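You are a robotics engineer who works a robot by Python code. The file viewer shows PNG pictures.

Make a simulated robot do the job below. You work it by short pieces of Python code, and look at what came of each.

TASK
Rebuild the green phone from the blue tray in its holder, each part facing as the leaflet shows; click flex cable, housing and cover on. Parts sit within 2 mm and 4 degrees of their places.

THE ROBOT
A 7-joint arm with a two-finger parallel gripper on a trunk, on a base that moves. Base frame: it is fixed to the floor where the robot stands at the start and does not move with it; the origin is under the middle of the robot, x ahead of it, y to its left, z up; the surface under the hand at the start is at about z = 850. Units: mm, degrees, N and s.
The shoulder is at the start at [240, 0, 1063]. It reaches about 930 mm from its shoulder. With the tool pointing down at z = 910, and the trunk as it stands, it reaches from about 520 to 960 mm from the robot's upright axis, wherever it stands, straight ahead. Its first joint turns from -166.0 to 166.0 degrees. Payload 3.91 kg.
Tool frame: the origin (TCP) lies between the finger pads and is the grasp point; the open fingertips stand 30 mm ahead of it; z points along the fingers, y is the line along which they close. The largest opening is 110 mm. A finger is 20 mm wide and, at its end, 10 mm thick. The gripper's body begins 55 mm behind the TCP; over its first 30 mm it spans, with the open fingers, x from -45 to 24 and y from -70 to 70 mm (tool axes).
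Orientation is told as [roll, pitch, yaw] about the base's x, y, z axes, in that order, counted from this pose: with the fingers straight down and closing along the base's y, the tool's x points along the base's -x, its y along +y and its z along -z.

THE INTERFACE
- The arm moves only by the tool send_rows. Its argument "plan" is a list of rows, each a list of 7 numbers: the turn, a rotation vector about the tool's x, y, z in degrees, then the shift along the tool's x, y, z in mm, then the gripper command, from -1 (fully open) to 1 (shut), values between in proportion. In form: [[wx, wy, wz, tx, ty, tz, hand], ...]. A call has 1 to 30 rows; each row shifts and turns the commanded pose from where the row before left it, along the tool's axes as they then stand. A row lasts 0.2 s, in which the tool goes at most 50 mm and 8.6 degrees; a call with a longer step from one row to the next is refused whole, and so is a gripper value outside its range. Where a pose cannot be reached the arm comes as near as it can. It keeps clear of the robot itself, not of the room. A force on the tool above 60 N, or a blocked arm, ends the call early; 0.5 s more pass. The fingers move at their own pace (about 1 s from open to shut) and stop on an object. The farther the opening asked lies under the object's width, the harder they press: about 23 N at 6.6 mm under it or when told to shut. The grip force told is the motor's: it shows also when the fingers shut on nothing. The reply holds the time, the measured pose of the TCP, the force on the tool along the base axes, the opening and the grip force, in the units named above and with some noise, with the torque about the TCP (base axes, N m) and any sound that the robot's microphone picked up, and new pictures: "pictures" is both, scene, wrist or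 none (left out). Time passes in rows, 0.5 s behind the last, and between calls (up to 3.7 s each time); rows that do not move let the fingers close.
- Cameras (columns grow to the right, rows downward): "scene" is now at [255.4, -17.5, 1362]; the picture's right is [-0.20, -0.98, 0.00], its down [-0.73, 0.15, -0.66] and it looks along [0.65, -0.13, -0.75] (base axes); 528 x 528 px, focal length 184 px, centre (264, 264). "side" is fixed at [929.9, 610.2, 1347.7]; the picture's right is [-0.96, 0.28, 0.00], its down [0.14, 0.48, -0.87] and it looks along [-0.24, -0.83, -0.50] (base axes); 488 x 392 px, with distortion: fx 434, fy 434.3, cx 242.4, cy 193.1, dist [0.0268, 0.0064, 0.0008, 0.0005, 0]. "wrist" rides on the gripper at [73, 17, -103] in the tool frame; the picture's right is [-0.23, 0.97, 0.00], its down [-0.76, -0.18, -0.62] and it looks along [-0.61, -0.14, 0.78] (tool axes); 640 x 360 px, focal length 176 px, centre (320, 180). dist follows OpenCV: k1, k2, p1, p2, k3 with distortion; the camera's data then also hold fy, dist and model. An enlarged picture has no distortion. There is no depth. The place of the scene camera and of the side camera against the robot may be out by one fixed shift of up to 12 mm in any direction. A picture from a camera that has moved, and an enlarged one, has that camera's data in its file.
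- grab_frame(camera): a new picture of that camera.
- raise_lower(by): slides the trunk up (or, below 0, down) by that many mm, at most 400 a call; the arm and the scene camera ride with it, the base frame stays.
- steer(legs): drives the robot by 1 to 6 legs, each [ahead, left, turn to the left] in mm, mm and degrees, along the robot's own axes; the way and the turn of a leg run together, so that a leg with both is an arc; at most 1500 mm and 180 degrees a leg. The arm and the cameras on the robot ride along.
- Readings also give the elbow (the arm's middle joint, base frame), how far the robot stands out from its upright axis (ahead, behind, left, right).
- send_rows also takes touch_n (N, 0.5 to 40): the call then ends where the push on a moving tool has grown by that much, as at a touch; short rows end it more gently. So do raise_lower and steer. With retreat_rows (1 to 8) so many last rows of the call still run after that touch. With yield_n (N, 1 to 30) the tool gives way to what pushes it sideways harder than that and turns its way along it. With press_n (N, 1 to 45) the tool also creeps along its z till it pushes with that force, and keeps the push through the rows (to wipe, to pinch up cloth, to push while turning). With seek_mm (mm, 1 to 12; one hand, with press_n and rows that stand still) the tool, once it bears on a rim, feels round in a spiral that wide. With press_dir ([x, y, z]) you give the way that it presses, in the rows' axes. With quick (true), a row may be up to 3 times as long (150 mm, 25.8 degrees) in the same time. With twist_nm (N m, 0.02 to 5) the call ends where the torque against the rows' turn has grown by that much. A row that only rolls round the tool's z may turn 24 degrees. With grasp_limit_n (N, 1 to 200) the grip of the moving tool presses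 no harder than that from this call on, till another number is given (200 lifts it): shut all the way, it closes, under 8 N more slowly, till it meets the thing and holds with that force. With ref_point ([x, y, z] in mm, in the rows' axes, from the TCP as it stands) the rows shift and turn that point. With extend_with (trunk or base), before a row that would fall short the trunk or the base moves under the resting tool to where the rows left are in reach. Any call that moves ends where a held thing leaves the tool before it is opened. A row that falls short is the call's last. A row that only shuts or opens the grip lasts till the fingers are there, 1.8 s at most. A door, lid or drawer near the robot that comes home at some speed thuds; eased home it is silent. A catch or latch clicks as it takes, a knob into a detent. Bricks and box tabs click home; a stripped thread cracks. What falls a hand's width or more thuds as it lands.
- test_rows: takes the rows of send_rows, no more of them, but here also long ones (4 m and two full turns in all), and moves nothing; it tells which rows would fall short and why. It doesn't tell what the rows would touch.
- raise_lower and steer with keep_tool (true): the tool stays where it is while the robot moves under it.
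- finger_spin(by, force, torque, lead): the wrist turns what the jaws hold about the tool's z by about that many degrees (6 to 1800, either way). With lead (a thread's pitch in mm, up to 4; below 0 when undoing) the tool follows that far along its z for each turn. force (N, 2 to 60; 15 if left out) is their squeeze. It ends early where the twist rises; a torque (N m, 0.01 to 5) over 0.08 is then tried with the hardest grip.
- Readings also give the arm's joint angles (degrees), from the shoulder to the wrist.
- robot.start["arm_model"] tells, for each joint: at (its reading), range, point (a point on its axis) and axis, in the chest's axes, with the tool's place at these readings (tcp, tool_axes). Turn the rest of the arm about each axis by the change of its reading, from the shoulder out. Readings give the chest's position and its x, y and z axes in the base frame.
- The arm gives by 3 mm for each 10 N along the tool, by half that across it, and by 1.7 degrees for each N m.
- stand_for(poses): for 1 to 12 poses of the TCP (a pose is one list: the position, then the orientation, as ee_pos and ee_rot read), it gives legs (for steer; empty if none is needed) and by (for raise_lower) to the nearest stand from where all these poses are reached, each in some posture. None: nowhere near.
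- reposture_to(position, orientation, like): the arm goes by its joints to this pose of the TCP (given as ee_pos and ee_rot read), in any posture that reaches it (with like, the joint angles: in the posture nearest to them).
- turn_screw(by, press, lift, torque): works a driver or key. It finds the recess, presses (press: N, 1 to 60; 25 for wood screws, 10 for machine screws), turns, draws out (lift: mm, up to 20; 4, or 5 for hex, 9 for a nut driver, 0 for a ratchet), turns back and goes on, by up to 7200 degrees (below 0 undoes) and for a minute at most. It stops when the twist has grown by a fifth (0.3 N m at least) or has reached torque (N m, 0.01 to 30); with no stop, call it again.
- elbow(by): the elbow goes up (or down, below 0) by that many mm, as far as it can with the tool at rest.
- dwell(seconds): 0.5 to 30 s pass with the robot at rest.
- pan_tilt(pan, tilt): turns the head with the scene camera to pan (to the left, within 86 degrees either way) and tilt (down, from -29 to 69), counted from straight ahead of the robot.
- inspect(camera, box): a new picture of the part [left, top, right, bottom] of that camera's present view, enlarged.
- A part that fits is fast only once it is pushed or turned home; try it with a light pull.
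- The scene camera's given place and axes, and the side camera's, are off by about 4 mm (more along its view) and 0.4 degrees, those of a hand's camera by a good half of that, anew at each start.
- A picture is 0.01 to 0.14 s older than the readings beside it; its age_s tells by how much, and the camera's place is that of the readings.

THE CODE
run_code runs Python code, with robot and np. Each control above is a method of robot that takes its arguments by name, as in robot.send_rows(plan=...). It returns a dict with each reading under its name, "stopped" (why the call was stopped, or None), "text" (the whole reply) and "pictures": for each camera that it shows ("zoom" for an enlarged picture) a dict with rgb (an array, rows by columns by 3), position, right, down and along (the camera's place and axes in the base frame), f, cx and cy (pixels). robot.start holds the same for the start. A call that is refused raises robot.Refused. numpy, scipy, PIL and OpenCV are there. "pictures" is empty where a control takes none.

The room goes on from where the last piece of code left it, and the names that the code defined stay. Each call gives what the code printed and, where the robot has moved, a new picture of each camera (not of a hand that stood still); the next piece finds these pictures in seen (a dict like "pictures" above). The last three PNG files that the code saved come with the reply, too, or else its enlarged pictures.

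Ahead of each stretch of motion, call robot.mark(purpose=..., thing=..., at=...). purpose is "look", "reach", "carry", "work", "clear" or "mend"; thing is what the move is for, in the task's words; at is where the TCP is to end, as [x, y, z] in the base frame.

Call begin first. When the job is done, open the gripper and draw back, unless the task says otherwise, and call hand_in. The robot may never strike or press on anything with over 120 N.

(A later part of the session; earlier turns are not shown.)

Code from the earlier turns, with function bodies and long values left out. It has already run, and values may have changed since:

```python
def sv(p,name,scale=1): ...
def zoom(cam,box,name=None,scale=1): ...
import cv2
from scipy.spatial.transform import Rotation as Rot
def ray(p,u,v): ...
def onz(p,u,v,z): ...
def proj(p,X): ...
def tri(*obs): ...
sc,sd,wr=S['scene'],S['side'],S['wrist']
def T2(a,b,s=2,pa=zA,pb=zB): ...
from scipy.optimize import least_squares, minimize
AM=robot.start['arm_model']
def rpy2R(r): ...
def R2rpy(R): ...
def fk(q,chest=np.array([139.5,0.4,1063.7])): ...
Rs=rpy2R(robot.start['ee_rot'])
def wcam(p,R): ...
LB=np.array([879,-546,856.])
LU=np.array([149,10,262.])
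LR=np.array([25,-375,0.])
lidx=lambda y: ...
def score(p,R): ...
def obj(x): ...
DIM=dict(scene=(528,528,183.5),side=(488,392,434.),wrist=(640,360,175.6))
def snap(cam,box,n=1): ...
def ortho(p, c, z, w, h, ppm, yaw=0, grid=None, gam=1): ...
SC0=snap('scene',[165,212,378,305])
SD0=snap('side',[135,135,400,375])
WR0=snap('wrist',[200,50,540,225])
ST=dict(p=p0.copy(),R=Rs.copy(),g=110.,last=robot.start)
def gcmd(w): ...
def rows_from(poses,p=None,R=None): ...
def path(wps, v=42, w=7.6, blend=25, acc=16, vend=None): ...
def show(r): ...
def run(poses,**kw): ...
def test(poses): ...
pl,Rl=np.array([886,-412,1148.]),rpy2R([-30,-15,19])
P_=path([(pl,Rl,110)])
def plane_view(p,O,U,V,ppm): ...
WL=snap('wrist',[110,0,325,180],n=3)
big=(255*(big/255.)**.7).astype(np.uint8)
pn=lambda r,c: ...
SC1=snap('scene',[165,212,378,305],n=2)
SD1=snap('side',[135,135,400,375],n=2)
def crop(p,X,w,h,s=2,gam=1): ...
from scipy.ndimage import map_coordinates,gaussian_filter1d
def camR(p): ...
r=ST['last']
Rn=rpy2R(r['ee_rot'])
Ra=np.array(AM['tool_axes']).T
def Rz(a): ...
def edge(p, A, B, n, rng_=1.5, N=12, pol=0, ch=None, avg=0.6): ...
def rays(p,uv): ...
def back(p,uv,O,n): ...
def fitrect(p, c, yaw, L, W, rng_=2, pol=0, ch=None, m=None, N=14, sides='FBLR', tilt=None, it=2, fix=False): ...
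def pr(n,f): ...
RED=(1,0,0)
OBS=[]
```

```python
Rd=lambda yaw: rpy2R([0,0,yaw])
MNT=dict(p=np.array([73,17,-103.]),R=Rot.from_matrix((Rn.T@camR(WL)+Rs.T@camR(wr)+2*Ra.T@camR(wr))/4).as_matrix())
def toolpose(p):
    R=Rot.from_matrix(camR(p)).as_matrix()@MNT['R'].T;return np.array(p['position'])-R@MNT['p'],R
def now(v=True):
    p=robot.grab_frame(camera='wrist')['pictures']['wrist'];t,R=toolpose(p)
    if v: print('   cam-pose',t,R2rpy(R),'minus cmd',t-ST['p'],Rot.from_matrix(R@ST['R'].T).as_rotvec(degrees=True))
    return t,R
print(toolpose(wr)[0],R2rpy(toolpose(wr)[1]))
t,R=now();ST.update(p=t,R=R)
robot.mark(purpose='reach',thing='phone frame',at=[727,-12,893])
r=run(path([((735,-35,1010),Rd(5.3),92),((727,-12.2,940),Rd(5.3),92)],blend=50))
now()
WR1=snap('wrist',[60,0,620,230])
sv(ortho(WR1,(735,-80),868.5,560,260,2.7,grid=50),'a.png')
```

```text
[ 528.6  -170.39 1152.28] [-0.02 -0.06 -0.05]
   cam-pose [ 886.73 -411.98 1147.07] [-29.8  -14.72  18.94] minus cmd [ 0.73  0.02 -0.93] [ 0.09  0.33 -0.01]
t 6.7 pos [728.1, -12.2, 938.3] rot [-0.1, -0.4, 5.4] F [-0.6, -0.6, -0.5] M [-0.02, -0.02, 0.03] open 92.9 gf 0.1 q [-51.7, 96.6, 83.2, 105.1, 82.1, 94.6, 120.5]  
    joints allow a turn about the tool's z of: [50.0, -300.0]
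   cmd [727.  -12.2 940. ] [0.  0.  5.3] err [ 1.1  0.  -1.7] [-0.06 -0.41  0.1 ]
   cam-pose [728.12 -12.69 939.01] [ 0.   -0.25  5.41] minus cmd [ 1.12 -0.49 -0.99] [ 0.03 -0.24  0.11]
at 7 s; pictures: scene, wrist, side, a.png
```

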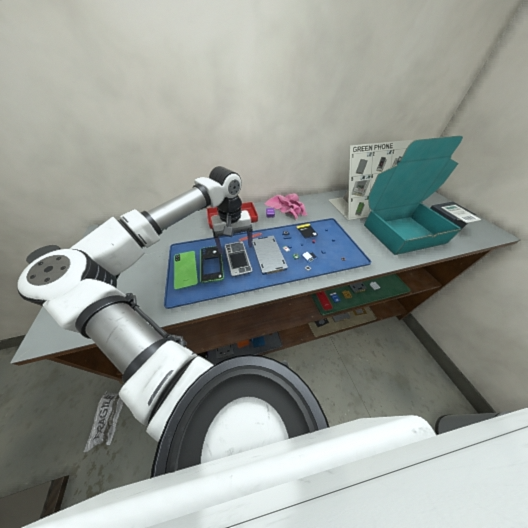

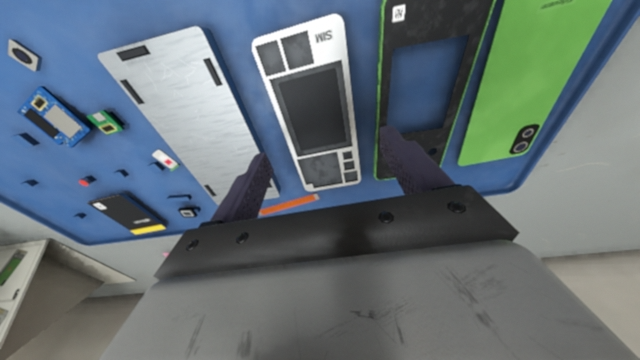

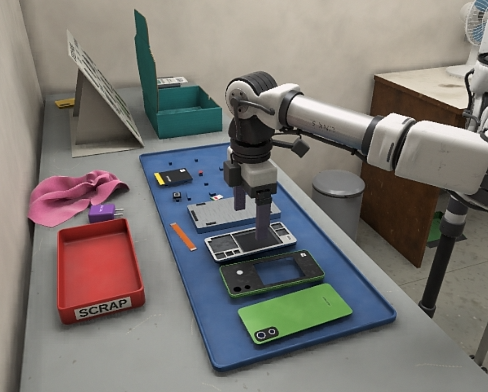

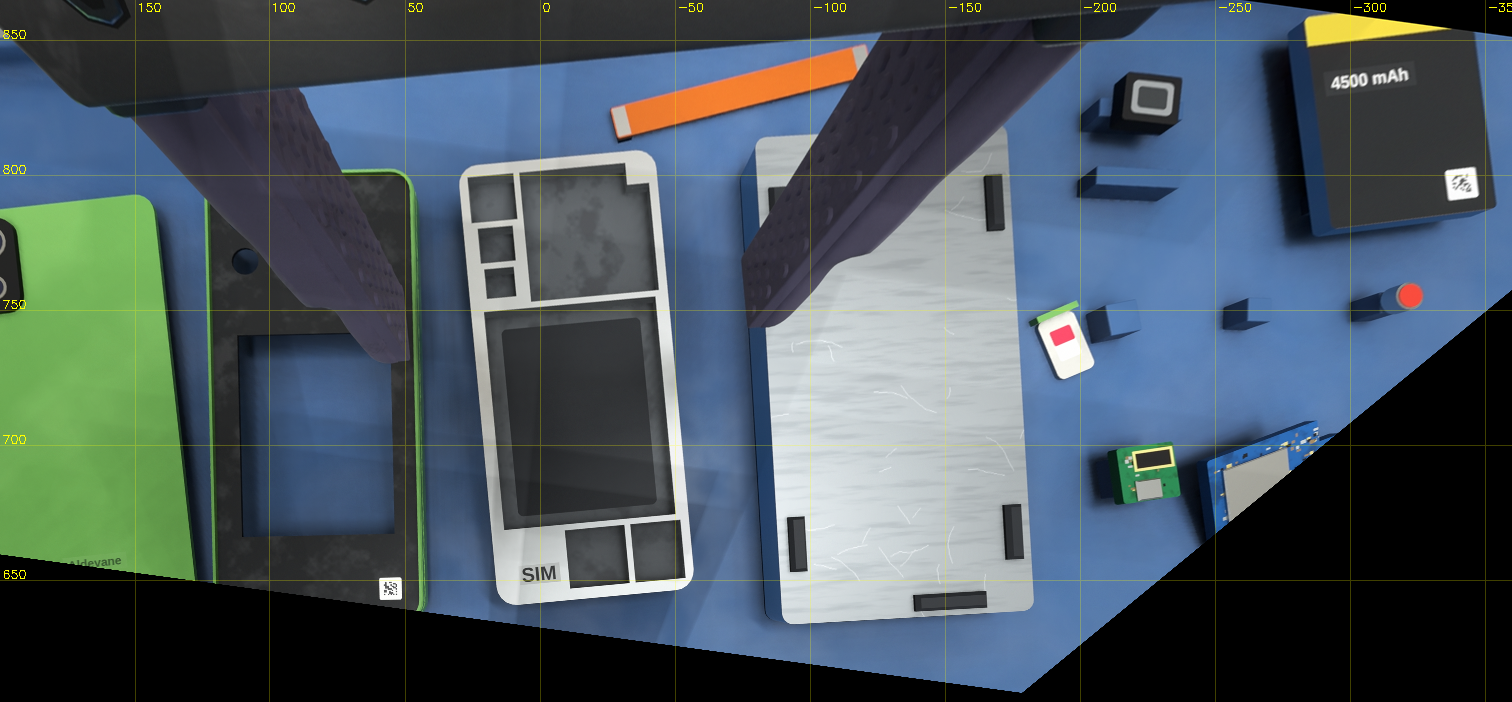

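```python
t1,R1=toolpose(WR1)
SD2=snap('side',[215,180,300,260]);SC2=snap('scene',[200,215,270,270])
fl=crop(WR1,t1+R1@[0,48,22],260,260,3,.6);fr=crop(WR1,t1+R1@[0,-48,22],260,260,3,.6)
def draw(q,segs,col=(255,255,0)):
    im=np.ascontiguousarray(q['rgb']).copy()
    for s_ in segs:
        uv=((proj(q,s_)-.5)*16).round().astype(np.int32);cv2.polylines(im,[uv],False,col,1,cv2.LINE_AA,4)
    return im
def fbox(t,R,op,sg):
    y0,y1=sg*op/2,sg*(op/2+10)
    L=[[(10,y0,0),(10,y0,30),(-10,y0,30),(-10,y0,0)],[(10,y0,30),(10,y1,30),(10,y1,0)]]
    return [t+np.array(l)@R.T for l in L]
sv(np.hstack([draw(fr,fbox(t1,R1,92.9,-1)),draw(fl,fbox(t1,R1,92.9,1))]),'a.png')
sv(crop(SD2,t1+R1@[0,0,15],380,400,2.5,.6),'b.png')
sv(crop(SC2,t1+R1@[0,0,0],280,240,4,.6),'c.png')
OBS.append(('holder',pr('holder',fitrect(WR1,(726,-131.2,868.5),3.3,179.5,93,2,-1,RED))))
OBS.append(('frame',pr('frame',fitrect(WR1,(725,-13.3,868.5),5.3,162.5,73,2,-1,RED))))
OBS.append(('batt',pr('batt',fitrect(WR1,(823.5,-319,868.5),7.2,79,62,2,1,(-.3,-.3,1),sides='BLR'))))
OBS.append(('flex',pr('flex',fitrect(WR1,(832,-76.5,868.5),-75.8,100,12.2,2,-1,RED,sides='BLR'))))
OBS.append(('cover',pr('cover',fitrect(WR1,(709.5,170,868.5),6.3,160.5,72,2,-1,(0,1,-.5),sides='FLR'))))
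print(onz(wcam(t1,R1),24,55,868.5))
```

```text
holder     [ 726.48 -131.32  868.5 ] yaw 3.29 L 180.77 W 93.46 rms 0.01 {'F': 2, 'B': 14, 'L': 11, 'R': 14}
frame      [725.16 -13.51 868.5 ] yaw 5.31 L 163.67 W 73.31 rms 0.01 {'F': 14, 'B': 14, 'L': 14, 'R': 14}
batt       [ 823.32 -318.85  868.5 ] yaw 7.27 L 79.00 W 61.66 rms 0.02 {'B': 14, 'L': 13, 'R': 13}
flex       [831.53 -75.77 868.5 ] yaw -75.82 L 100.00 W 11.76 rms 0.01 {'B': 14, 'L': 13, 'R': 12}
cover      [709.98 170.61 868.5 ] yaw 6.29 L 160.50 W 72.03 rms 0.01 {'F': 14, 'L': 11, 'R': 13}
[ 631.97 -240.49  868.5 ]
at 7 s; pictures: a.png, b.png, c.png
```

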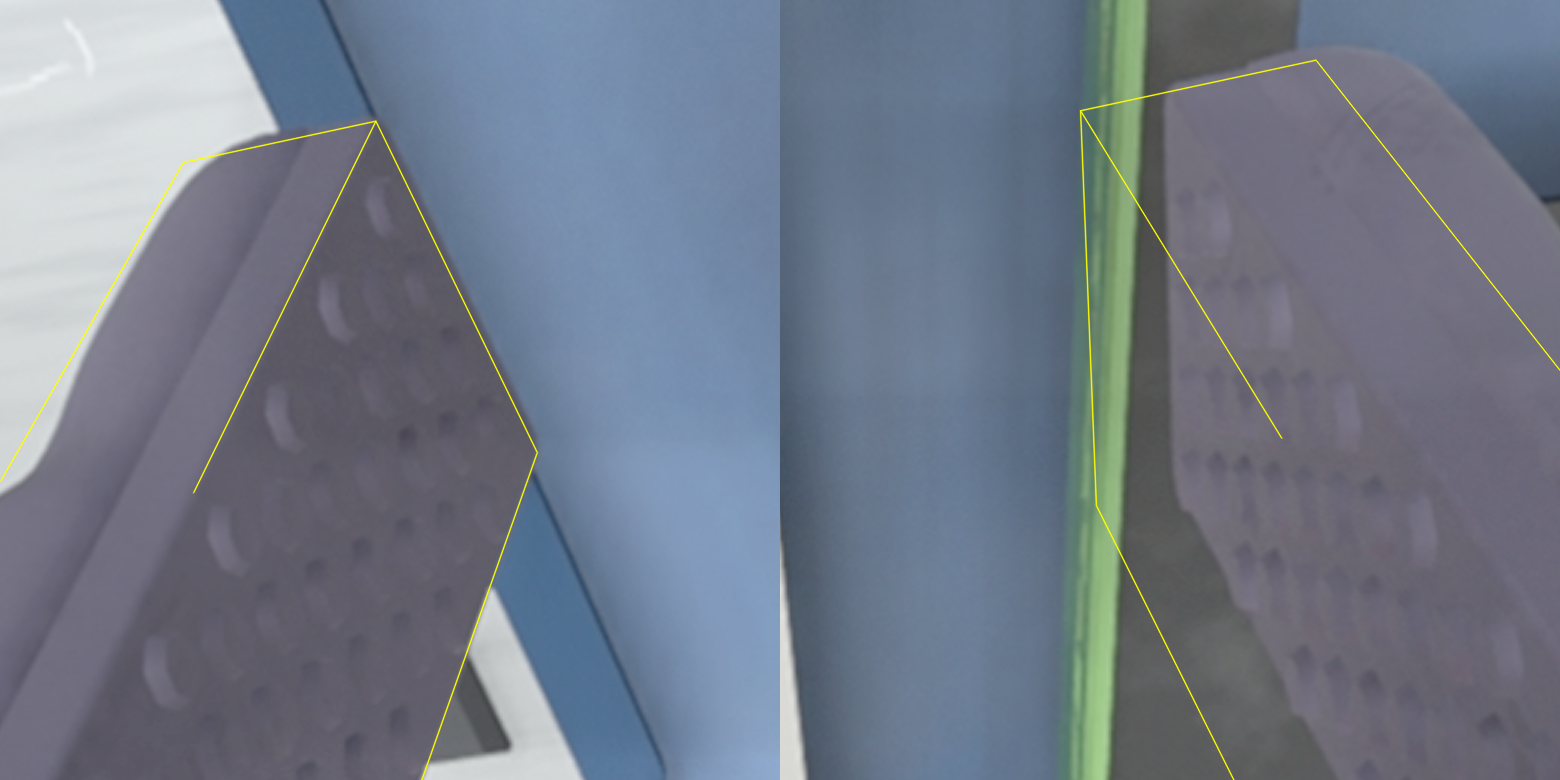

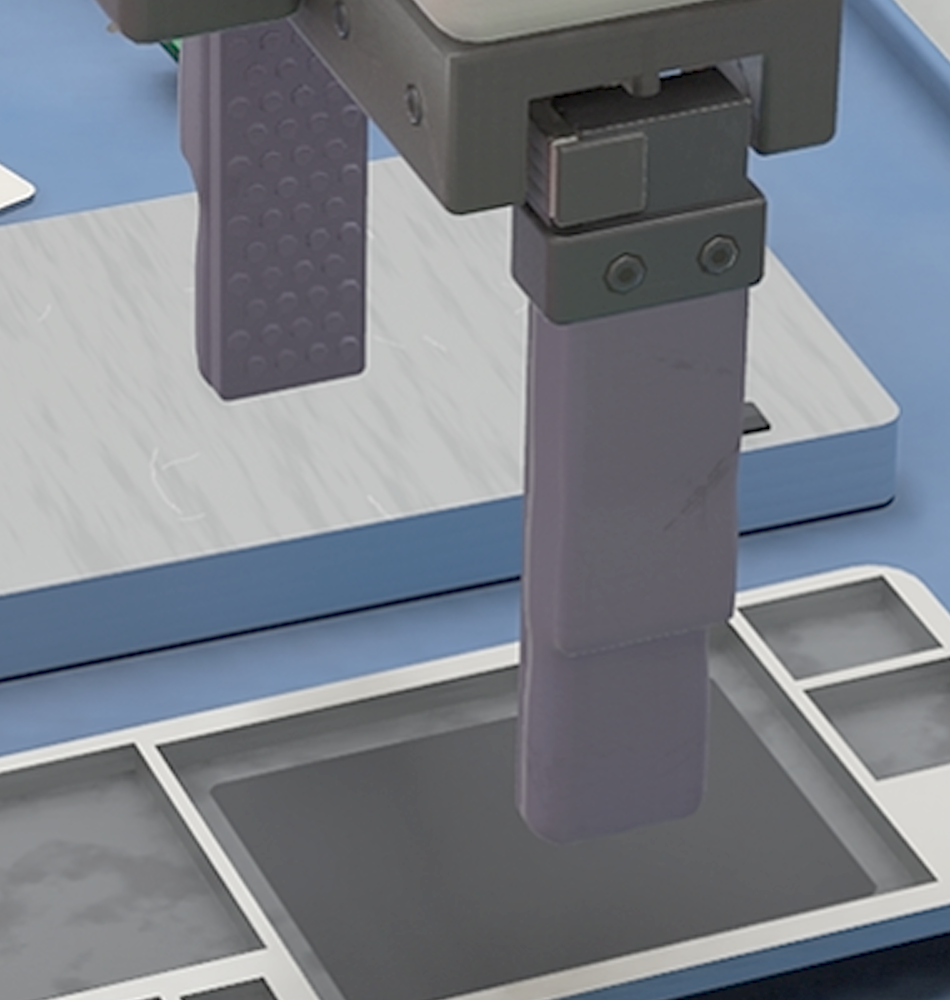

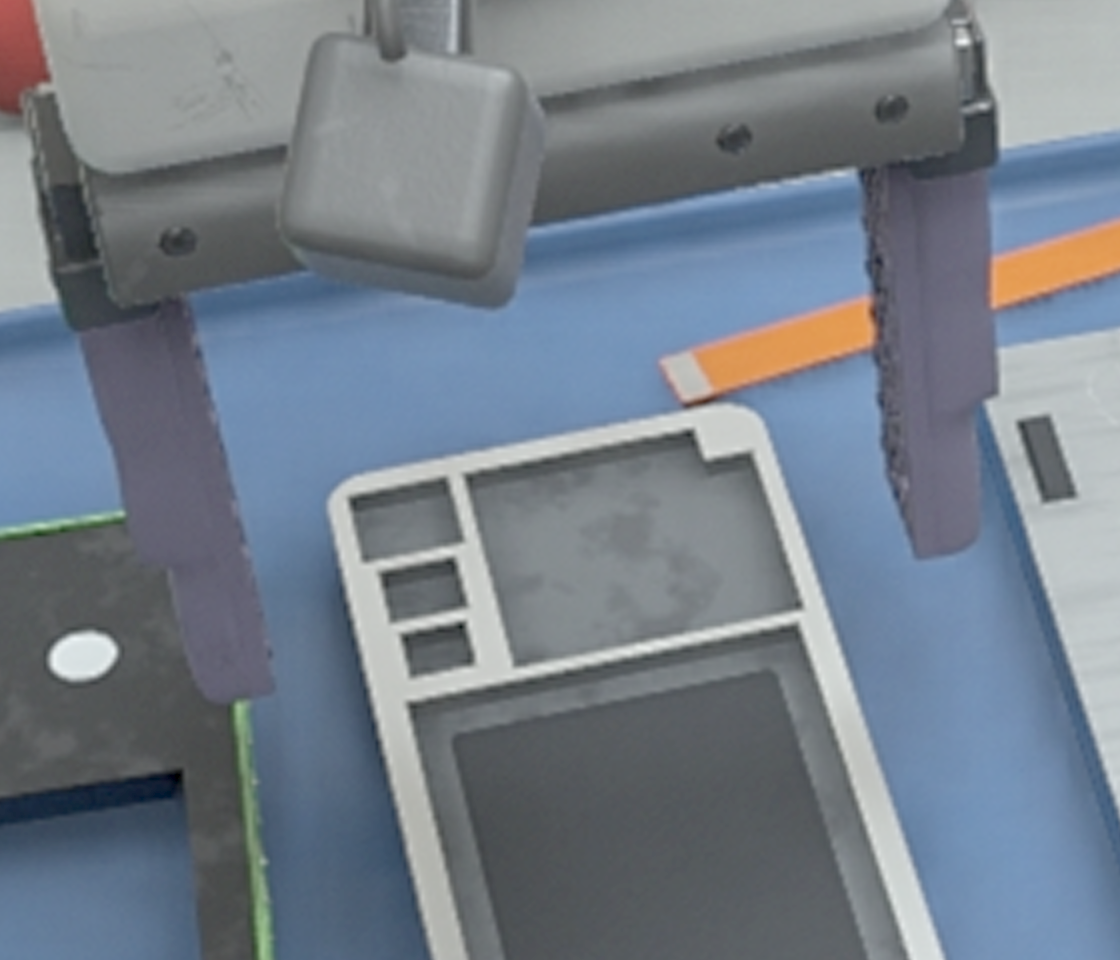

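```python
def edge2(p,a,b,rng_=6,N=8,sig=2.,pol=0,ch=(.33,.34,.33)):
    a,b=np.array(a,float),np.array(b,float);e=(b-a)/np.linalg.norm(b-a);n=np.array([-e[1],e[0]]);s=np.arange(-rng_-8,rng_+8,.25);out=[]
    for t in np.linspace(0,1,N):
        C=a+(b-a)*t;uv=(C+s[:,None,None]*n+np.linspace(-3,3,5)[None,:,None]*e-.5).astype(np.float32)
        v=cv2.remap(p['rgb'],uv[...,0],uv[...,1],cv2.INTER_CUBIC).astype(float).mean(1)
        g=gaussian_filter1d(v,sig*4,axis=0,order=1);g=np.linalg.norm(g,axis=1) if pol==0 else pol*g@np.array(ch);g[np.abs(s)>rng_]=-9;out.append(C+s[np.argmax(g)]*n)
    return np.array(out)
csd=crop(SD2,t1+R1@[0,0,15],380,400,2.5);csc=crop(SC2,t1+R1@[0,0,0],280,240,4)
fl=crop(WR1,t1+R1@[0,48,22],260,260,3);fr=crop(WR1,t1+R1@[0,-48,22],260,260,3)
# finger lines: (picture, points, wrist picture giving the tool pose, opening, side, kind)
FO=[(fr,edge2(fr,(395,152),(520,412)),WR1,92.9,-1,'tipin'),(fr,edge2(fr,(305,130),(325,126),N=4),WR1,92.9,-1,'tipnear'),
    (fl,edge2(fl,(386,130),(395,460)),WR1,92.9,1,'tipin'),(fl,edge2(fl,(410,80),(455,70),N=4),WR1,92.9,1,'tipnear'),
    (csd,edge2(csd,(245,398),(350,378)),WR1,92.9,-1,'tipin'),(csd,edge2(csd,(366,355),(369,180)),WR1,92.9,-1,'nearin'),
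    (csc,edge2(csc,(252,697),(268,694),N=3,sig=3),WR1,92.9,1,'tipnear'),(csc,edge2(csc,(925,557),(945,554),N=3,sig=3),WR1,92.9,-1,'tipnear')]
CAL=dict(wrist=np.zeros(6),scene=np.zeros(6),side=np.zeros(6))
def cal(p,C=None,extra=None):
    C=CAL if C is None else C;raw=p.get('raw',p);x=C[raw['cam']];q=dict(p);q['raw']={k:raw[k] for k in('position','right','down','along','cam')}
    if raw['cam']=='wrist':
        t,R=toolpose(raw)
        if extra is not None: t=t+extra[:3];R=Rot.from_rotvec(extra[3:],degrees=True).as_matrix()@R
        pos=t+R@(MNT['p']+x[:3]);Rc=R@Rot.from_rotvec(x[3:],degrees=True).as_matrix()@MNT['R'];q['t'],q['R']=t,R
    else: pos=np.array(raw['position'])+x[:3];Rc=Rot.from_rotvec(x[3:],degrees=True).as_matrix()@camR(raw)
    q.update(position=pos,right=Rc[:,0],down=Rc[:,1],along=Rc[:,2]);return q
def key(p): raw=p.get('raw',p);return (raw['cam'],)+tuple(np.round(raw['position'],1))+tuple(np.round(raw['right'],4))
def lineres(c,p,uv,A,B):
    n=np.cross(A-c['position'],B-c['position']);n/=np.linalg.norm(n)
    d=np.c_[(uv[:,0]-p['cx'])/p['f'],(uv[:,1]-p['cy'])/p['f'],np.ones(len(uv))]@camR(c).T
    return (d@n)/np.linalg.norm(d,axis=1)*DIM[p['cam']][2]*6
OBJ={}
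def bundle(verbose=True):
    names=list(dict.fromkeys(n for n,_ in OBS));views={}
    for _,f in OBS: views[key(f['p'])]=f['p']
    for o in FO: views[key(o[0])]=o[0];views[key(o[2])]=o[2]
    wk=[k for k in views if k[0]=='wrist'];init=[]
    for n in names:
        f=[f for m,f in OBS if m==n][-1];init.append(OBJ.get(n,np.r_[f['c'],f['yaw'],f['L'],f['W']]))
    x0=np.r_[CAL['wrist'],CAL['scene'],CAL['side'],0.4,0,np.zeros(6*len(wk)),np.concatenate(init)];o0=20+6*len(wk)
    def res(x,split=False):
        C=dict(wrist=x[:6],scene=x[6:12],side=x[12:18]);e,dw=x[18:20]
        cams={k:cal(v,C,x[20+6*wk.index(k):26+6*wk.index(k)] if k in wk else None) for k,v in views.items()};o=[]
        for (n,f),kk in zip(OBS,keys):
            v=x[o0+6*names.index(n):][:6];cs,sn=np.cos(np.radians(v[3])),np.sin(np.radians(v[3]));ex=np.array([cs,sn,0]);ey=np.array([-sn,cs,0]);oo=[]
            for s_,uv in f['obs'].items():
                if len(uv)==0: continue
                nv,ev,h={'F':(ex,ey,v[4]),'B':(-ex,ey,v[4]),'L':(ey,ex,v[5]),'R':(-ey,ex,v[5])}[s_];A=v[:3]+nv*h/2
                oo.append(lineres(cams[kk],f['p'],uv,A,A+ev*20)/.6)
            o.append(np.concatenate(oo))
        for p,uv,pw,op,sg,kind in FO:
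            cw=cams[key(pw)];y=sg*(op/2+e);w=10+dw
            A,B={'tipin':((w,y,29.9),(-w,y,29.9)),'tipnear':((w-.15,y,29.85),(w-.15,y+sg*5,29.85)),'nearin':((w,y,30),(w,y,0))}[kind]
            o.append(lineres(cams[key(p)],p,uv,cw['t']+cw['R']@A,cw['t']+cw['R']@B)/(3 if p['cam']=='wrist' else 1.5))
        if split: return o
        pri=np.r_[x[:6]/[2,2,2,.25,.25,.25],x[6:18]/([8,8,8,.4,.4,.4]*2),(e-.4)/.5,dw/.3,x[20:o0]/np.tile([.1,.1,.1,.02,.02,.02],len(wk))]
        return np.r_[np.concatenate(o),pri]
    keys=[key(f['p']) for _,f in OBS]
    f=least_squares(res,x0,loss='soft_l1',x_scale='jac');x=f.x;sd_=np.sqrt(np.diag(np.linalg.pinv(f.jac.T@f.jac)))
    CAL.update(wrist=x[:6],scene=x[6:12],side=x[12:18])
    for i,n in enumerate(names): OBJ[n]=x[o0+6*i:][:6]
    if verbose:
        print('wrist',x[:6],'+-',sd_[:6]);print('scene',x[6:12]);print('side',x[12:18]);print('pad',x[18:20],'views',np.abs(x[20:o0].reshape(-1,6)).max(0))
        for i,n in enumerate(names): print('%-8s'%n,OBJ[n],'+-',sd_[o0+6*i:][:3])
        print('rms',np.round([np.sqrt(np.mean(v**2)) for v in res(x,True)],1))
bundle()
```

```text
wrist [-1.61 -2.07  2.12  0.06  0.06  0.  ] +- [0.34 0.14 0.24 0.03 0.04 0.05]
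scene [-2.66  1.77 -1.46 -0.18  0.39  0.11]
side [-2.8   6.98 -3.96 -0.22  0.13  0.03]
pad [0.76 0.05] views [0.03 0.03 0.05 0.02 0.03 0.  ]
holder   [ 727.06 -131.55  869.06    3.3   178.17   92.18] +- [0.36 0.17 0.26]
frame    [725.72 -15.52 868.9    5.3  161.2   72.24] +- [0.35 0.16 0.26]
batt     [ 825.69 -322.15  866.01    7.26   79.49   62.02] +- [0.45 0.25 0.3 ]
cover    [712.92 171.44 863.     6.28 162.66  73.2 ] +- [0.39 0.22 0.28]
flex     [842.83 -80.9  856.69 -75.77 103.32  12.35] +- [0.38 0.21 0.26]
cam1     [ 632.59 -255.2   858.47   31.26   16.67   16.7 ] +- [0.39 0.19 0.29]
rms [0.4 0.2 0.3 0.2 0.2 0.3 0.5 0.3 0.3 0.2 0.2 0.3 0.3 0.4 0.4 0.1 0.3 0.2 0.3 0.2 0.1 0.2 0.2 0.  0.1 0.1 0.1 0.  0.  0.1 0.3]
at 7 s; pictures: none, as the robot has not moved
```

```python
W0,W1,D1,C1=cal(WR0),cal(WR1),cal(SD1),cal(SC1);C0=cal(SC0)
F=OBJ['frame'];H=OBJ['holder']
def loc(o,x,y,z=0): return np.array(o[:3])+Rz(o[3])@[x,y,z]
def toloc(o,X): return (np.array(X)-o[:3])@Rz(o[3])
sv(np.hstack([ortho(W1,F[:2],F[2],90,190,7,F[3],10),ortho(W0,H[:2],H[2],110,190,7,H[3],10)]),'a.png')
q=crop(D1,loc(F,-65,36,-4),260,160,5,.7)
ruler=lambda X,d,zs: [np.array([X+[0,0,z],X+[0,0,z]+d*(1.5 if z%5 else 3)]) for z in zs]
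ex=Rz(F[3])[:,0];ey=Rz(F[3])[:,1]
sv(draw(q,ruler(loc(F,-60,36.1),ex,range(-15,1))),'b.png')
q=crop(C0,loc(F,-80,10,-4),200,100,6,.7);q2=crop(C0,loc(H,-85,-10,-4),200,100,6,.7)
sv(np.vstack([draw(q,ruler(loc(F,-80.6,0),ey,range(-15,1))),draw(q2,ruler(loc(H,-89.1,-36),ey,range(-16,1)))]),'c.png')
```

```text
at 7 s; pictures: a.png, b.png, c.png
```

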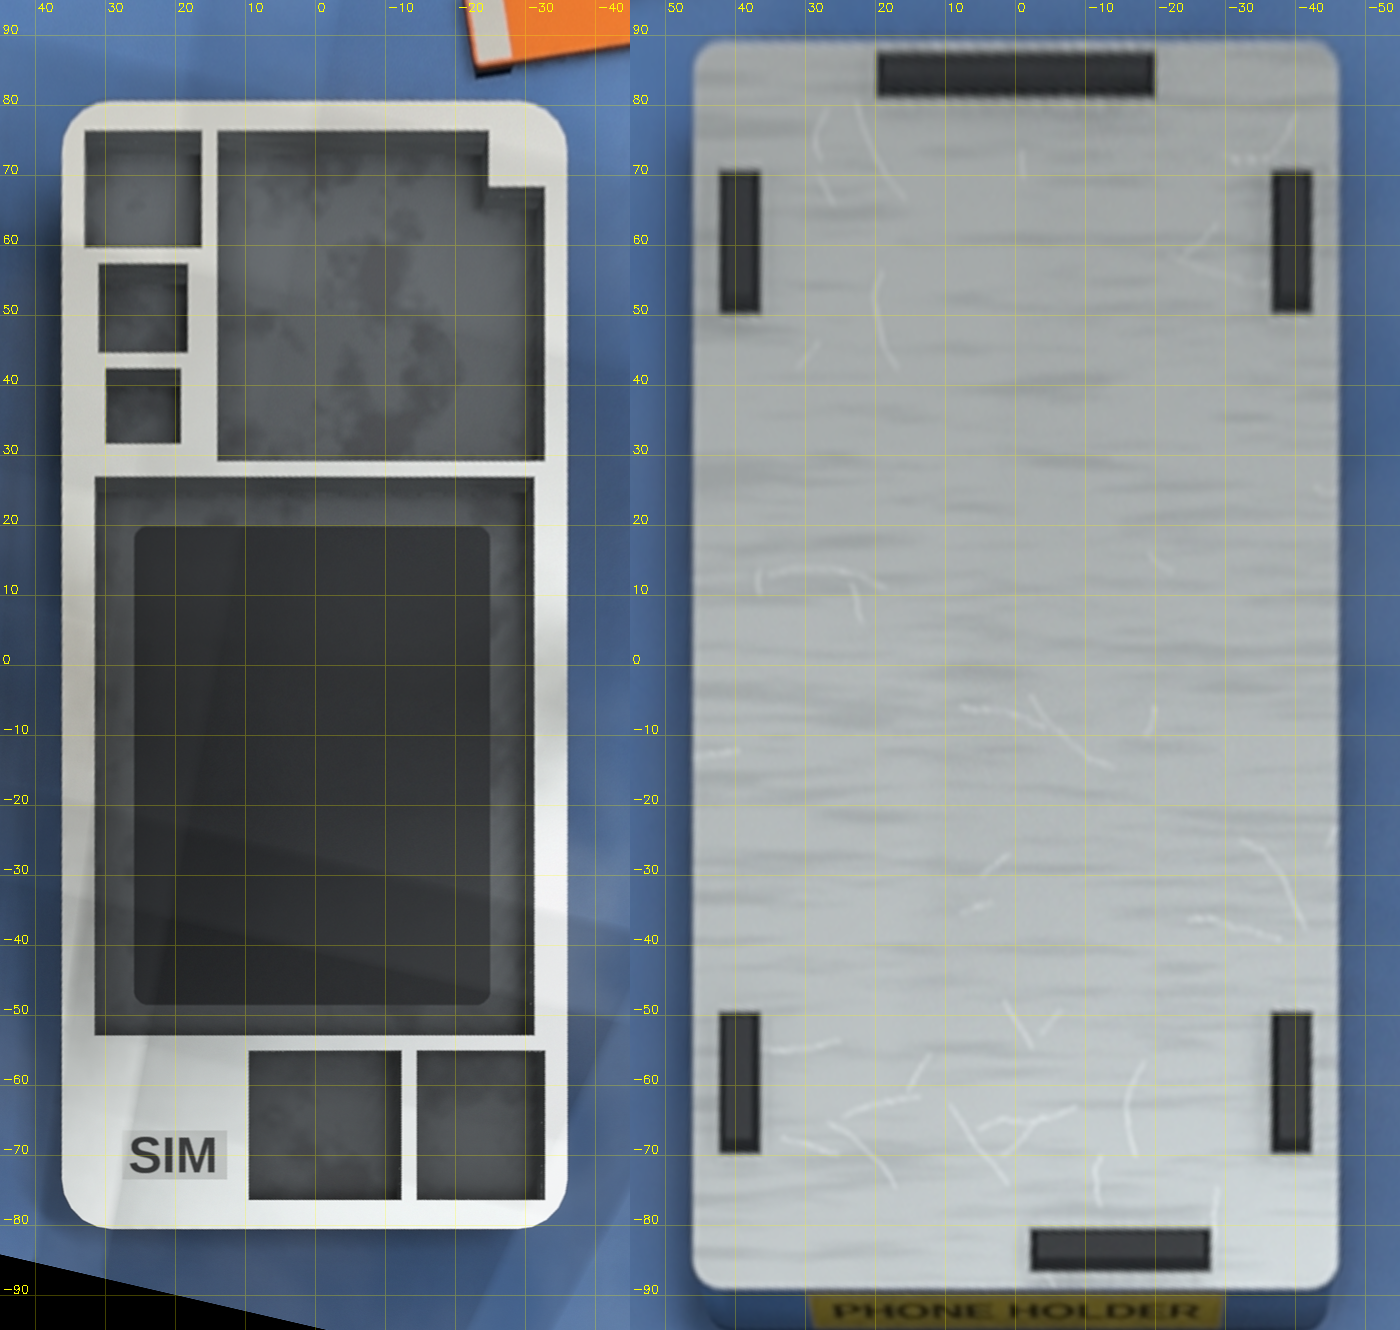

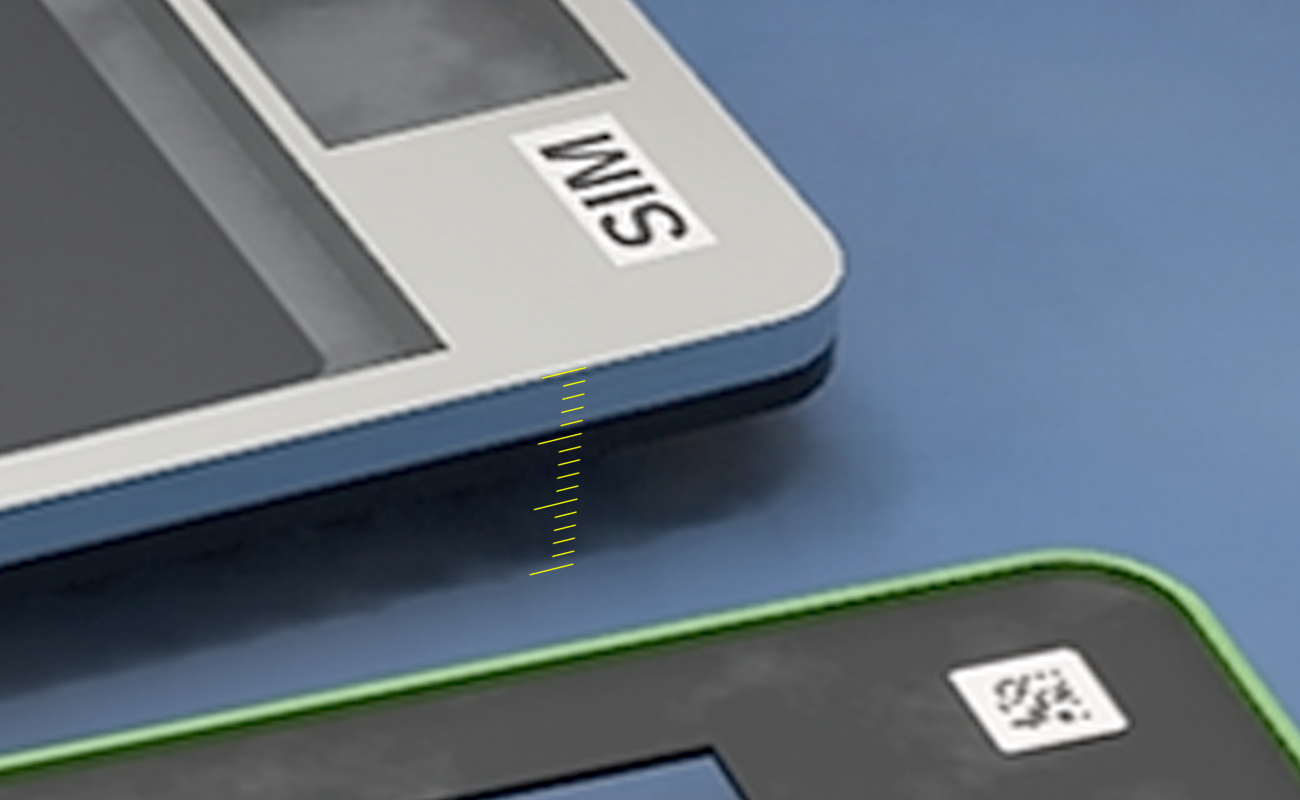

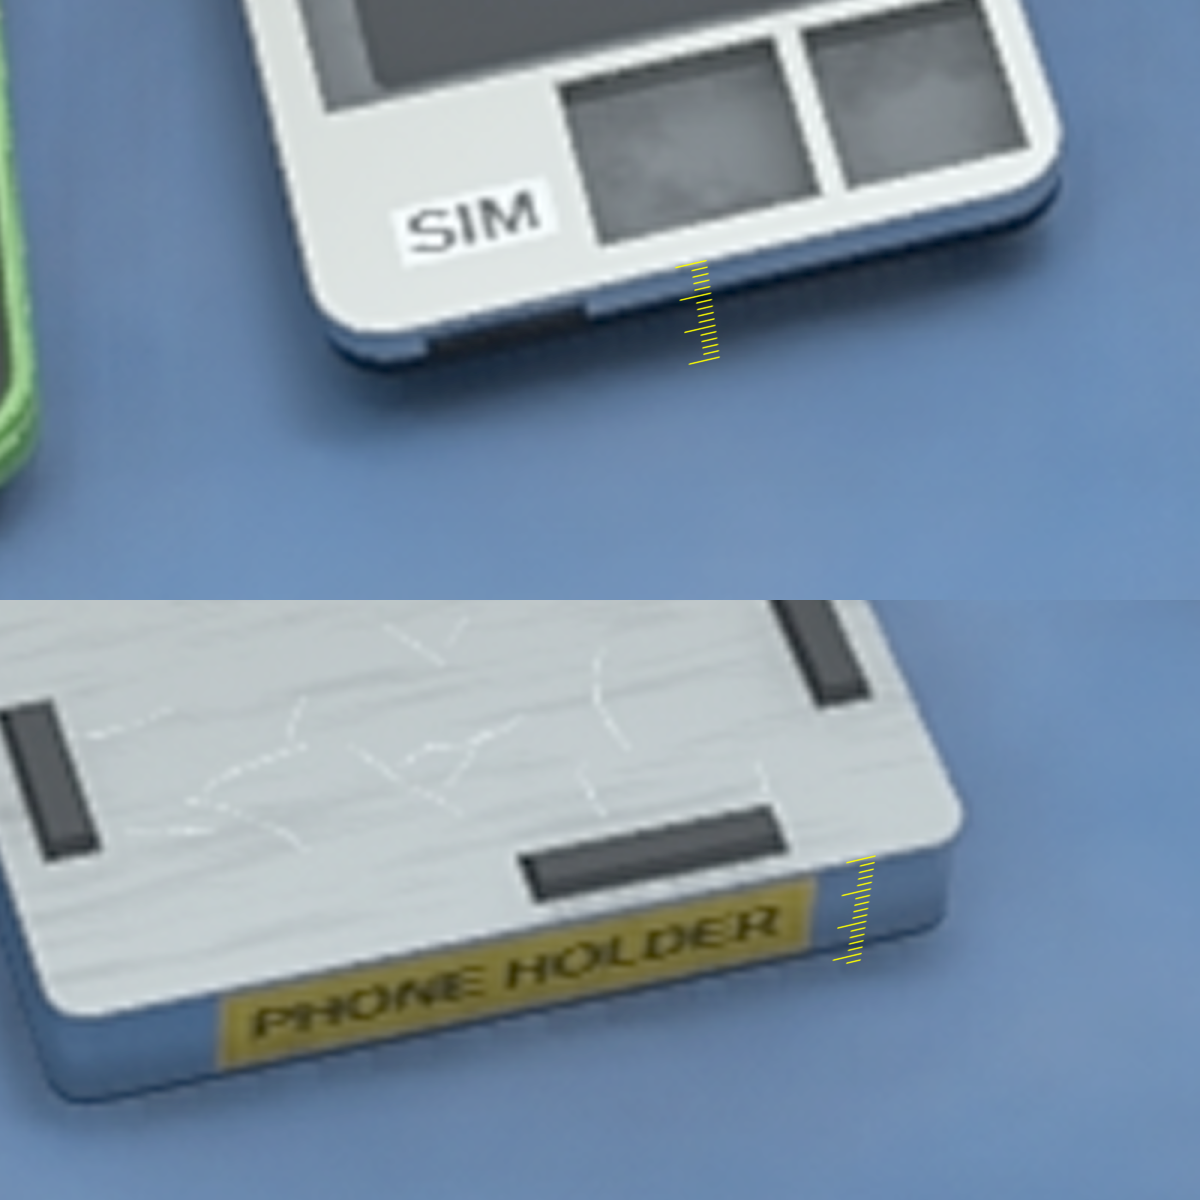

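```python
def rebase(v=False):
    t,R=now(v);ST.update(p=t,R=R);return t,R
def still(P,n,g=None): 
    l=P[-1] if P else (ST['p'],ST['R'],ST['g']);return P+[(l[0],l[1],l[2] if g is None else g)]*n
PK={}
for n,(x,y,L,W) in dict(cam1=(68,24.5,17,17),cam2=(51,24.5,13,13),motor=(37,24.5,11,11),board=(52.7,-9.5,47.3,47),batt=(-13,0,80,63),sub=(-65.7,-1.5,21.3,22),spk=(-65.7,-23.8,21.3,18.4)).items():
    f=fitrect(W1,loc(F,x,y),F[3],L,W,.8,1,None,m=9 if n=='board' else None);PK[n]=np.r_[toloc(F,f['c'])[:2],f['L'],f['W']];print(n,PK[n],round(f['yaw']-F[3],2))
rebase()
tg=np.array([F[0],F[1],893.])
robot.mark(purpose='reach',thing='phone frame',at=tg.tolist())
P_=path([(tg+[0,0,28],Rd(F[3]),83),(tg,None,83)],v=14,acc=7)
r=run(still(still(P_,1),1,0),grasp_limit_n=16)
now()
WR2=snap('wrist',[100,0,560,215]);W2=cal(WR2)
sv(ortho(W2,(715,-40),868.9,280,170,5,grid=50),'a.png')
```

```text
cam1 [67.96 24.55 16.74 16.74] -0.02
cam2 [50.97 24.55 12.72 12.74] -0.03
motor [36.98 24.54 10.74 10.74] -0.06
board [52.72 -9.44 47.23 46.78] 0.01
batt [-13.01   0.07  79.8   62.82] -0.01
sub [-65.75  -1.44  21.34  21.83] 0.01
spk [-65.75 -23.7   21.35  18.33] -0.03
t 9.6 pos [725.9, -15.8, 892.4] rot [-0.1, -0.3, 4.9] F [-0.7, 0.6, 0.0] M [-0.03, -0.03, 0.0] open 72.1 gf 14.1 q [-51.7, 93.5, 87.5, 106.7, 86.2, 91.2, 119.9]  
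    mean force: [-0.01, -0.03, -0.03]
    joints allow a turn about the tool's z of: [50.0, -300.0]
   cmd [725.72 -15.52 893.  ] [0.  0.  5.3] err [ 0.18 -0.28 -0.6 ] [-0.07 -0.31 -0.4 ]
   cam-pose [726.04 -16.25 892.35] [-0.12 -0.24  4.92] minus cmd [ 0.32 -0.73 -0.65] [-0.1  -0.25 -0.38]
at 10 s; pictures: scene, wrist, side, a.png
```

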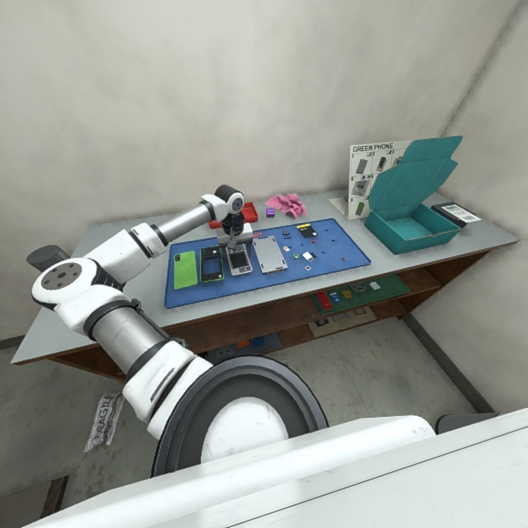

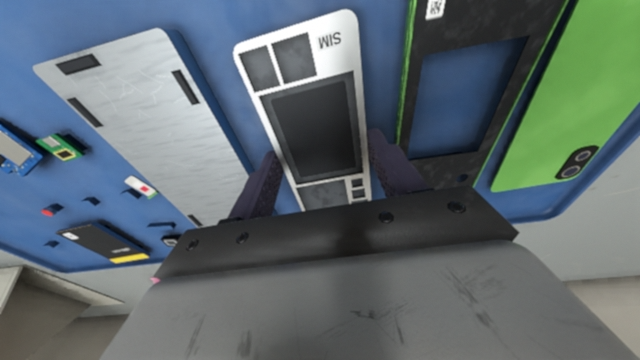

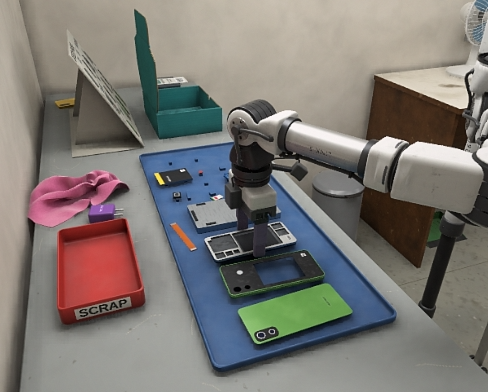

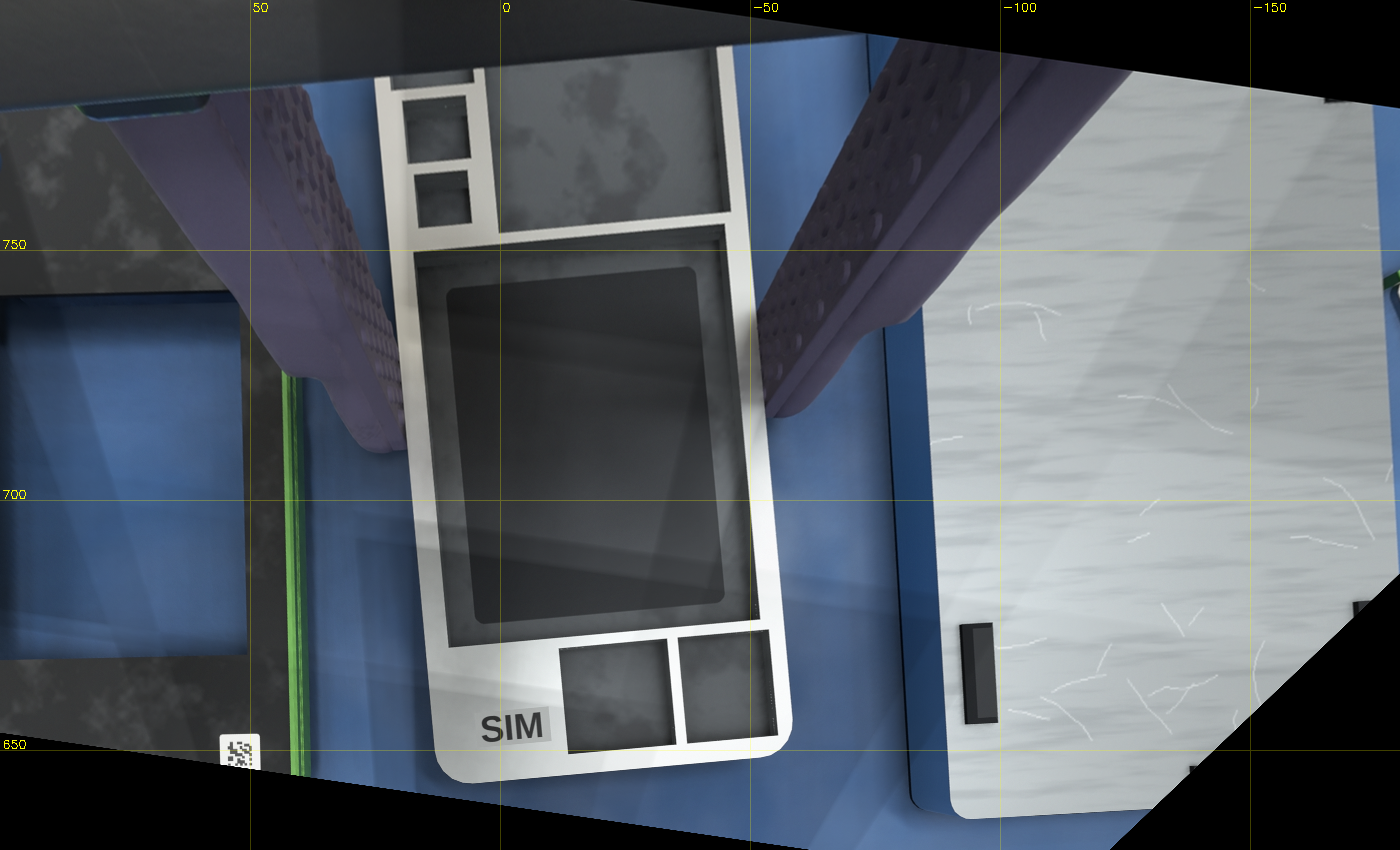

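```python
def fitrect(p,c,yaw,L,W,rng_=2,pol=0,ch=None,m=None,N=14,sides='FBLR',tilt=None,it=2,fix=False,span=None):
    c=np.array(c,float);T=np.eye(3) if tilt is None else tilt;L0,W0=L,W
    for k in range(it):
        R=T@Rz(yaw);ex,ey,ez=R.T;mm=m if m is not None else .18*min(L,W);obs={}
        for sname,nv,ev,h,l in(('F',ex,ey,L,W),('B',-ex,ey,L,W),('L',ey,ex,W,L),('R',-ey,ex,W,L)):
            if sname not in sides: continue
            pp=pol[sname] if isinstance(pol,dict) else pol;a,b=(span or {}).get(sname,(-(l/2-mm),l/2-mm))
            E=edge(p,c+nv*h/2+ev*a,c+nv*h/2+ev*b,nv,rng_ if k==0 else min(rng_,.8),N,pp,ch)
            if len(E): obs[sname]=E[:,:2]
        lc={s_:(back(p,uv,c,ez)-c)@R for s_,uv in obs.items()}
        def res(x):
            o=[]
            for s_,Q in lc.items():
                q=(Q-[x[0],x[1],0])@Rz(x[2])
                o.append({'F':q[:,0]-x[3]/2,'B':-q[:,0]-x[3]/2,'L':q[:,1]-x[4]/2,'R':-q[:,1]-x[4]/2}[s_])
            wf=30 if fix else .05
            return np.r_[np.concatenate(o),wf*(x[3]-L0),wf*(x[4]-W0),1e-3*x[0],1e-3*x[1]]
        f=least_squares(res,[0,0,0,L,W],loss='soft_l1',f_scale=.1);f=least_squares(res,f.x,loss='cauchy',f_scale=.1);x=f.x
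        c=c+R@[x[0],x[1],0];yaw+=x[2];L,W=x[3:]
    rr=f.fun[:-4];good=np.abs(rr)<.3;i=0
    for s_ in obs: n_=len(obs[s_]);obs[s_]=obs[s_][good[i:i+n_]];i+=n_
    return dict(c=c,yaw=yaw,L=L,W=W,rms=float(np.sqrt(np.mean(rr[good]**2))),n={s_:len(v) for s_,v in obs.items()},obs=obs,p=p)
fh=pr('holder',fitrect(W2,H[:3],H[3],H[4],H[5],1.5,-1,RED,N=20,sides='BLR',span=dict(L=(-78,5),R=(-40,35),B=(-5,38))));print(H)
ff=pr('frame',fitrect(W2,F[:3],F[3]-.3,F[4],F[5],1.8,-1,RED,N=20,sides='BLR',span=dict(L=(-70,50),R=(-70,50))));print(F)
print('in hand',W2['R'].T@(ff['c']-W2['t']))
print(r['text'])
```

```text
holder     [ 727.52 -131.09  869.06] yaw 3.25 L 178.17 W 92.08 rms 0.01 {'B': 14, 'L': 20, 'R': 20}
[ 727.06 -131.55  869.06    3.3   178.17   92.18]
frame      [726.17 -16.16 868.9 ] yaw 5.15 L 161.20 W 71.87 rms 0.01 {'B': 20, 'L': 20, 'R': 20}
[725.72 -15.52 868.9    5.3  161.2   72.24]
in hand [-0.04  0.12 23.44]
time: 9.6
ee_pos: [725.9, -15.8, 892.4]
ee_rot: [-0.1, -0.3, 4.9]
ft_force: [-0.7, 0.6, 0.0]
mean force: [-0.01, -0.03, -0.03]
wrist_torque: [-0.03, -0.03, 0.0]
opening: 72.1
gripper_force: 14.1
joint angles: [-51.7, 93.5, 87.5, 106.7, 86.2, 91.2, 119.9]
elbow: [487.6, 263.4, 1083.9]
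joints allow a turn about the tool's z of: [50.0, -300.0]
trunk travel left (down, up): [-578.0, 105.0]
robot x, y, heading: [-2.0, -3.2, 0.3]
stands out: [776.0, 340.0, 340.0, 340.0]
chest position: [139.5, 0.4, 1063.6]
chest axes: [[1.0, 0.0, 0.0], [0.0, 1.0, 0.0], [0.0, 0.0, 1.0]]
head pan, tilt: [-11.6, 48.5]
at 10 s; pictures: none, as the robot has not moved
```

```python
OBS.append(('holder',fh))
def inhand(W,c,Ro): return W['R'].T@(np.array(c)-W['t']),W['R'].T@Ro
def tool_for(G,c,Ro): R=Ro@G[1].T;return np.array(c)-R@G[0],R
G=inhand(W2,ff['c'],Rz(ff['yaw']))
tp,tR=tool_for(G,loc(H,0,0,8),Rz(H[3]));print(tp,R2rpy(tR))
t,R=rebase()
robot.mark(purpose='carry',thing='phone frame',at=tp.tolist())
r=run(path([(t+[0,0,30],None,None),(tp+[0,0,22],tR,None),(tp+[0,0,5],None,None)],v=26,acc=8,blend=14))
now()
WR3=snap('wrist',[200,0,440,215]);W3=cal(WR3)
c=W3['t']+W3['R']@G[0]
ff=pr('frame',fitrect(W3,c,H[3],F[4],F[5],1.,-1,RED,N=20,sides='BLR',span=dict(L=(-70,50),R=(-70,50))));print(c)
fh=pr('holder',fitrect(W3,H[:3],H[3],H[4],H[5],1.5,-1,RED,N=20,sides='BLR',span=dict(L=(-78,-20),R=(-78,-20))));print(H)
sv(ortho(W3,(705,-131),869,140,170,5,grid=50),'a.png')
```

```text
[ 726.93 -131.63  900.5 ] [-0.12 -0.24  3.08]
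t 11.9 pos [727.5, -131.0, 905.5] rot [-0.2, 0.0, 3.3] F [-0.1, 0.1, -0.8] M [-0.01, 0.0, 0.01] open 72.1 gf 14.1 q [-36.3, 95.4, 87.4, 102.2, 84.1, 91.4, 110.6]  
    joints allow a turn about the tool's z of: [60.0, -290.0]
   cmd [ 726.93 -131.63  905.5 ] [-0.12 -0.24  3.08] err [ 0.57  0.63 -0.  ] [-0.09  0.24  0.22]
   cam-pose [ 727.89 -130.56  904.98] [ 0.07 -0.    3.45] minus cmd [ 0.96  1.07 -0.52] [0.17 0.25 0.37]
frame      [ 727.9  -130.38  881.54] yaw 3.69 L 161.20 W 71.84 rms 0.04 {'B': 20, 'L': 20, 'R': 20}
[ 727.92 -130.41  881.54]
holder     [ 727.84 -131.1   869.06] yaw 3.38 L 178.17 W 92.18 rms 0.00 {'B': 13, 'L': 20}
[ 727.06 -131.55  869.06    3.3   178.17   92.18]
at 12 s; pictures: scene, wrist, side, a.png
```

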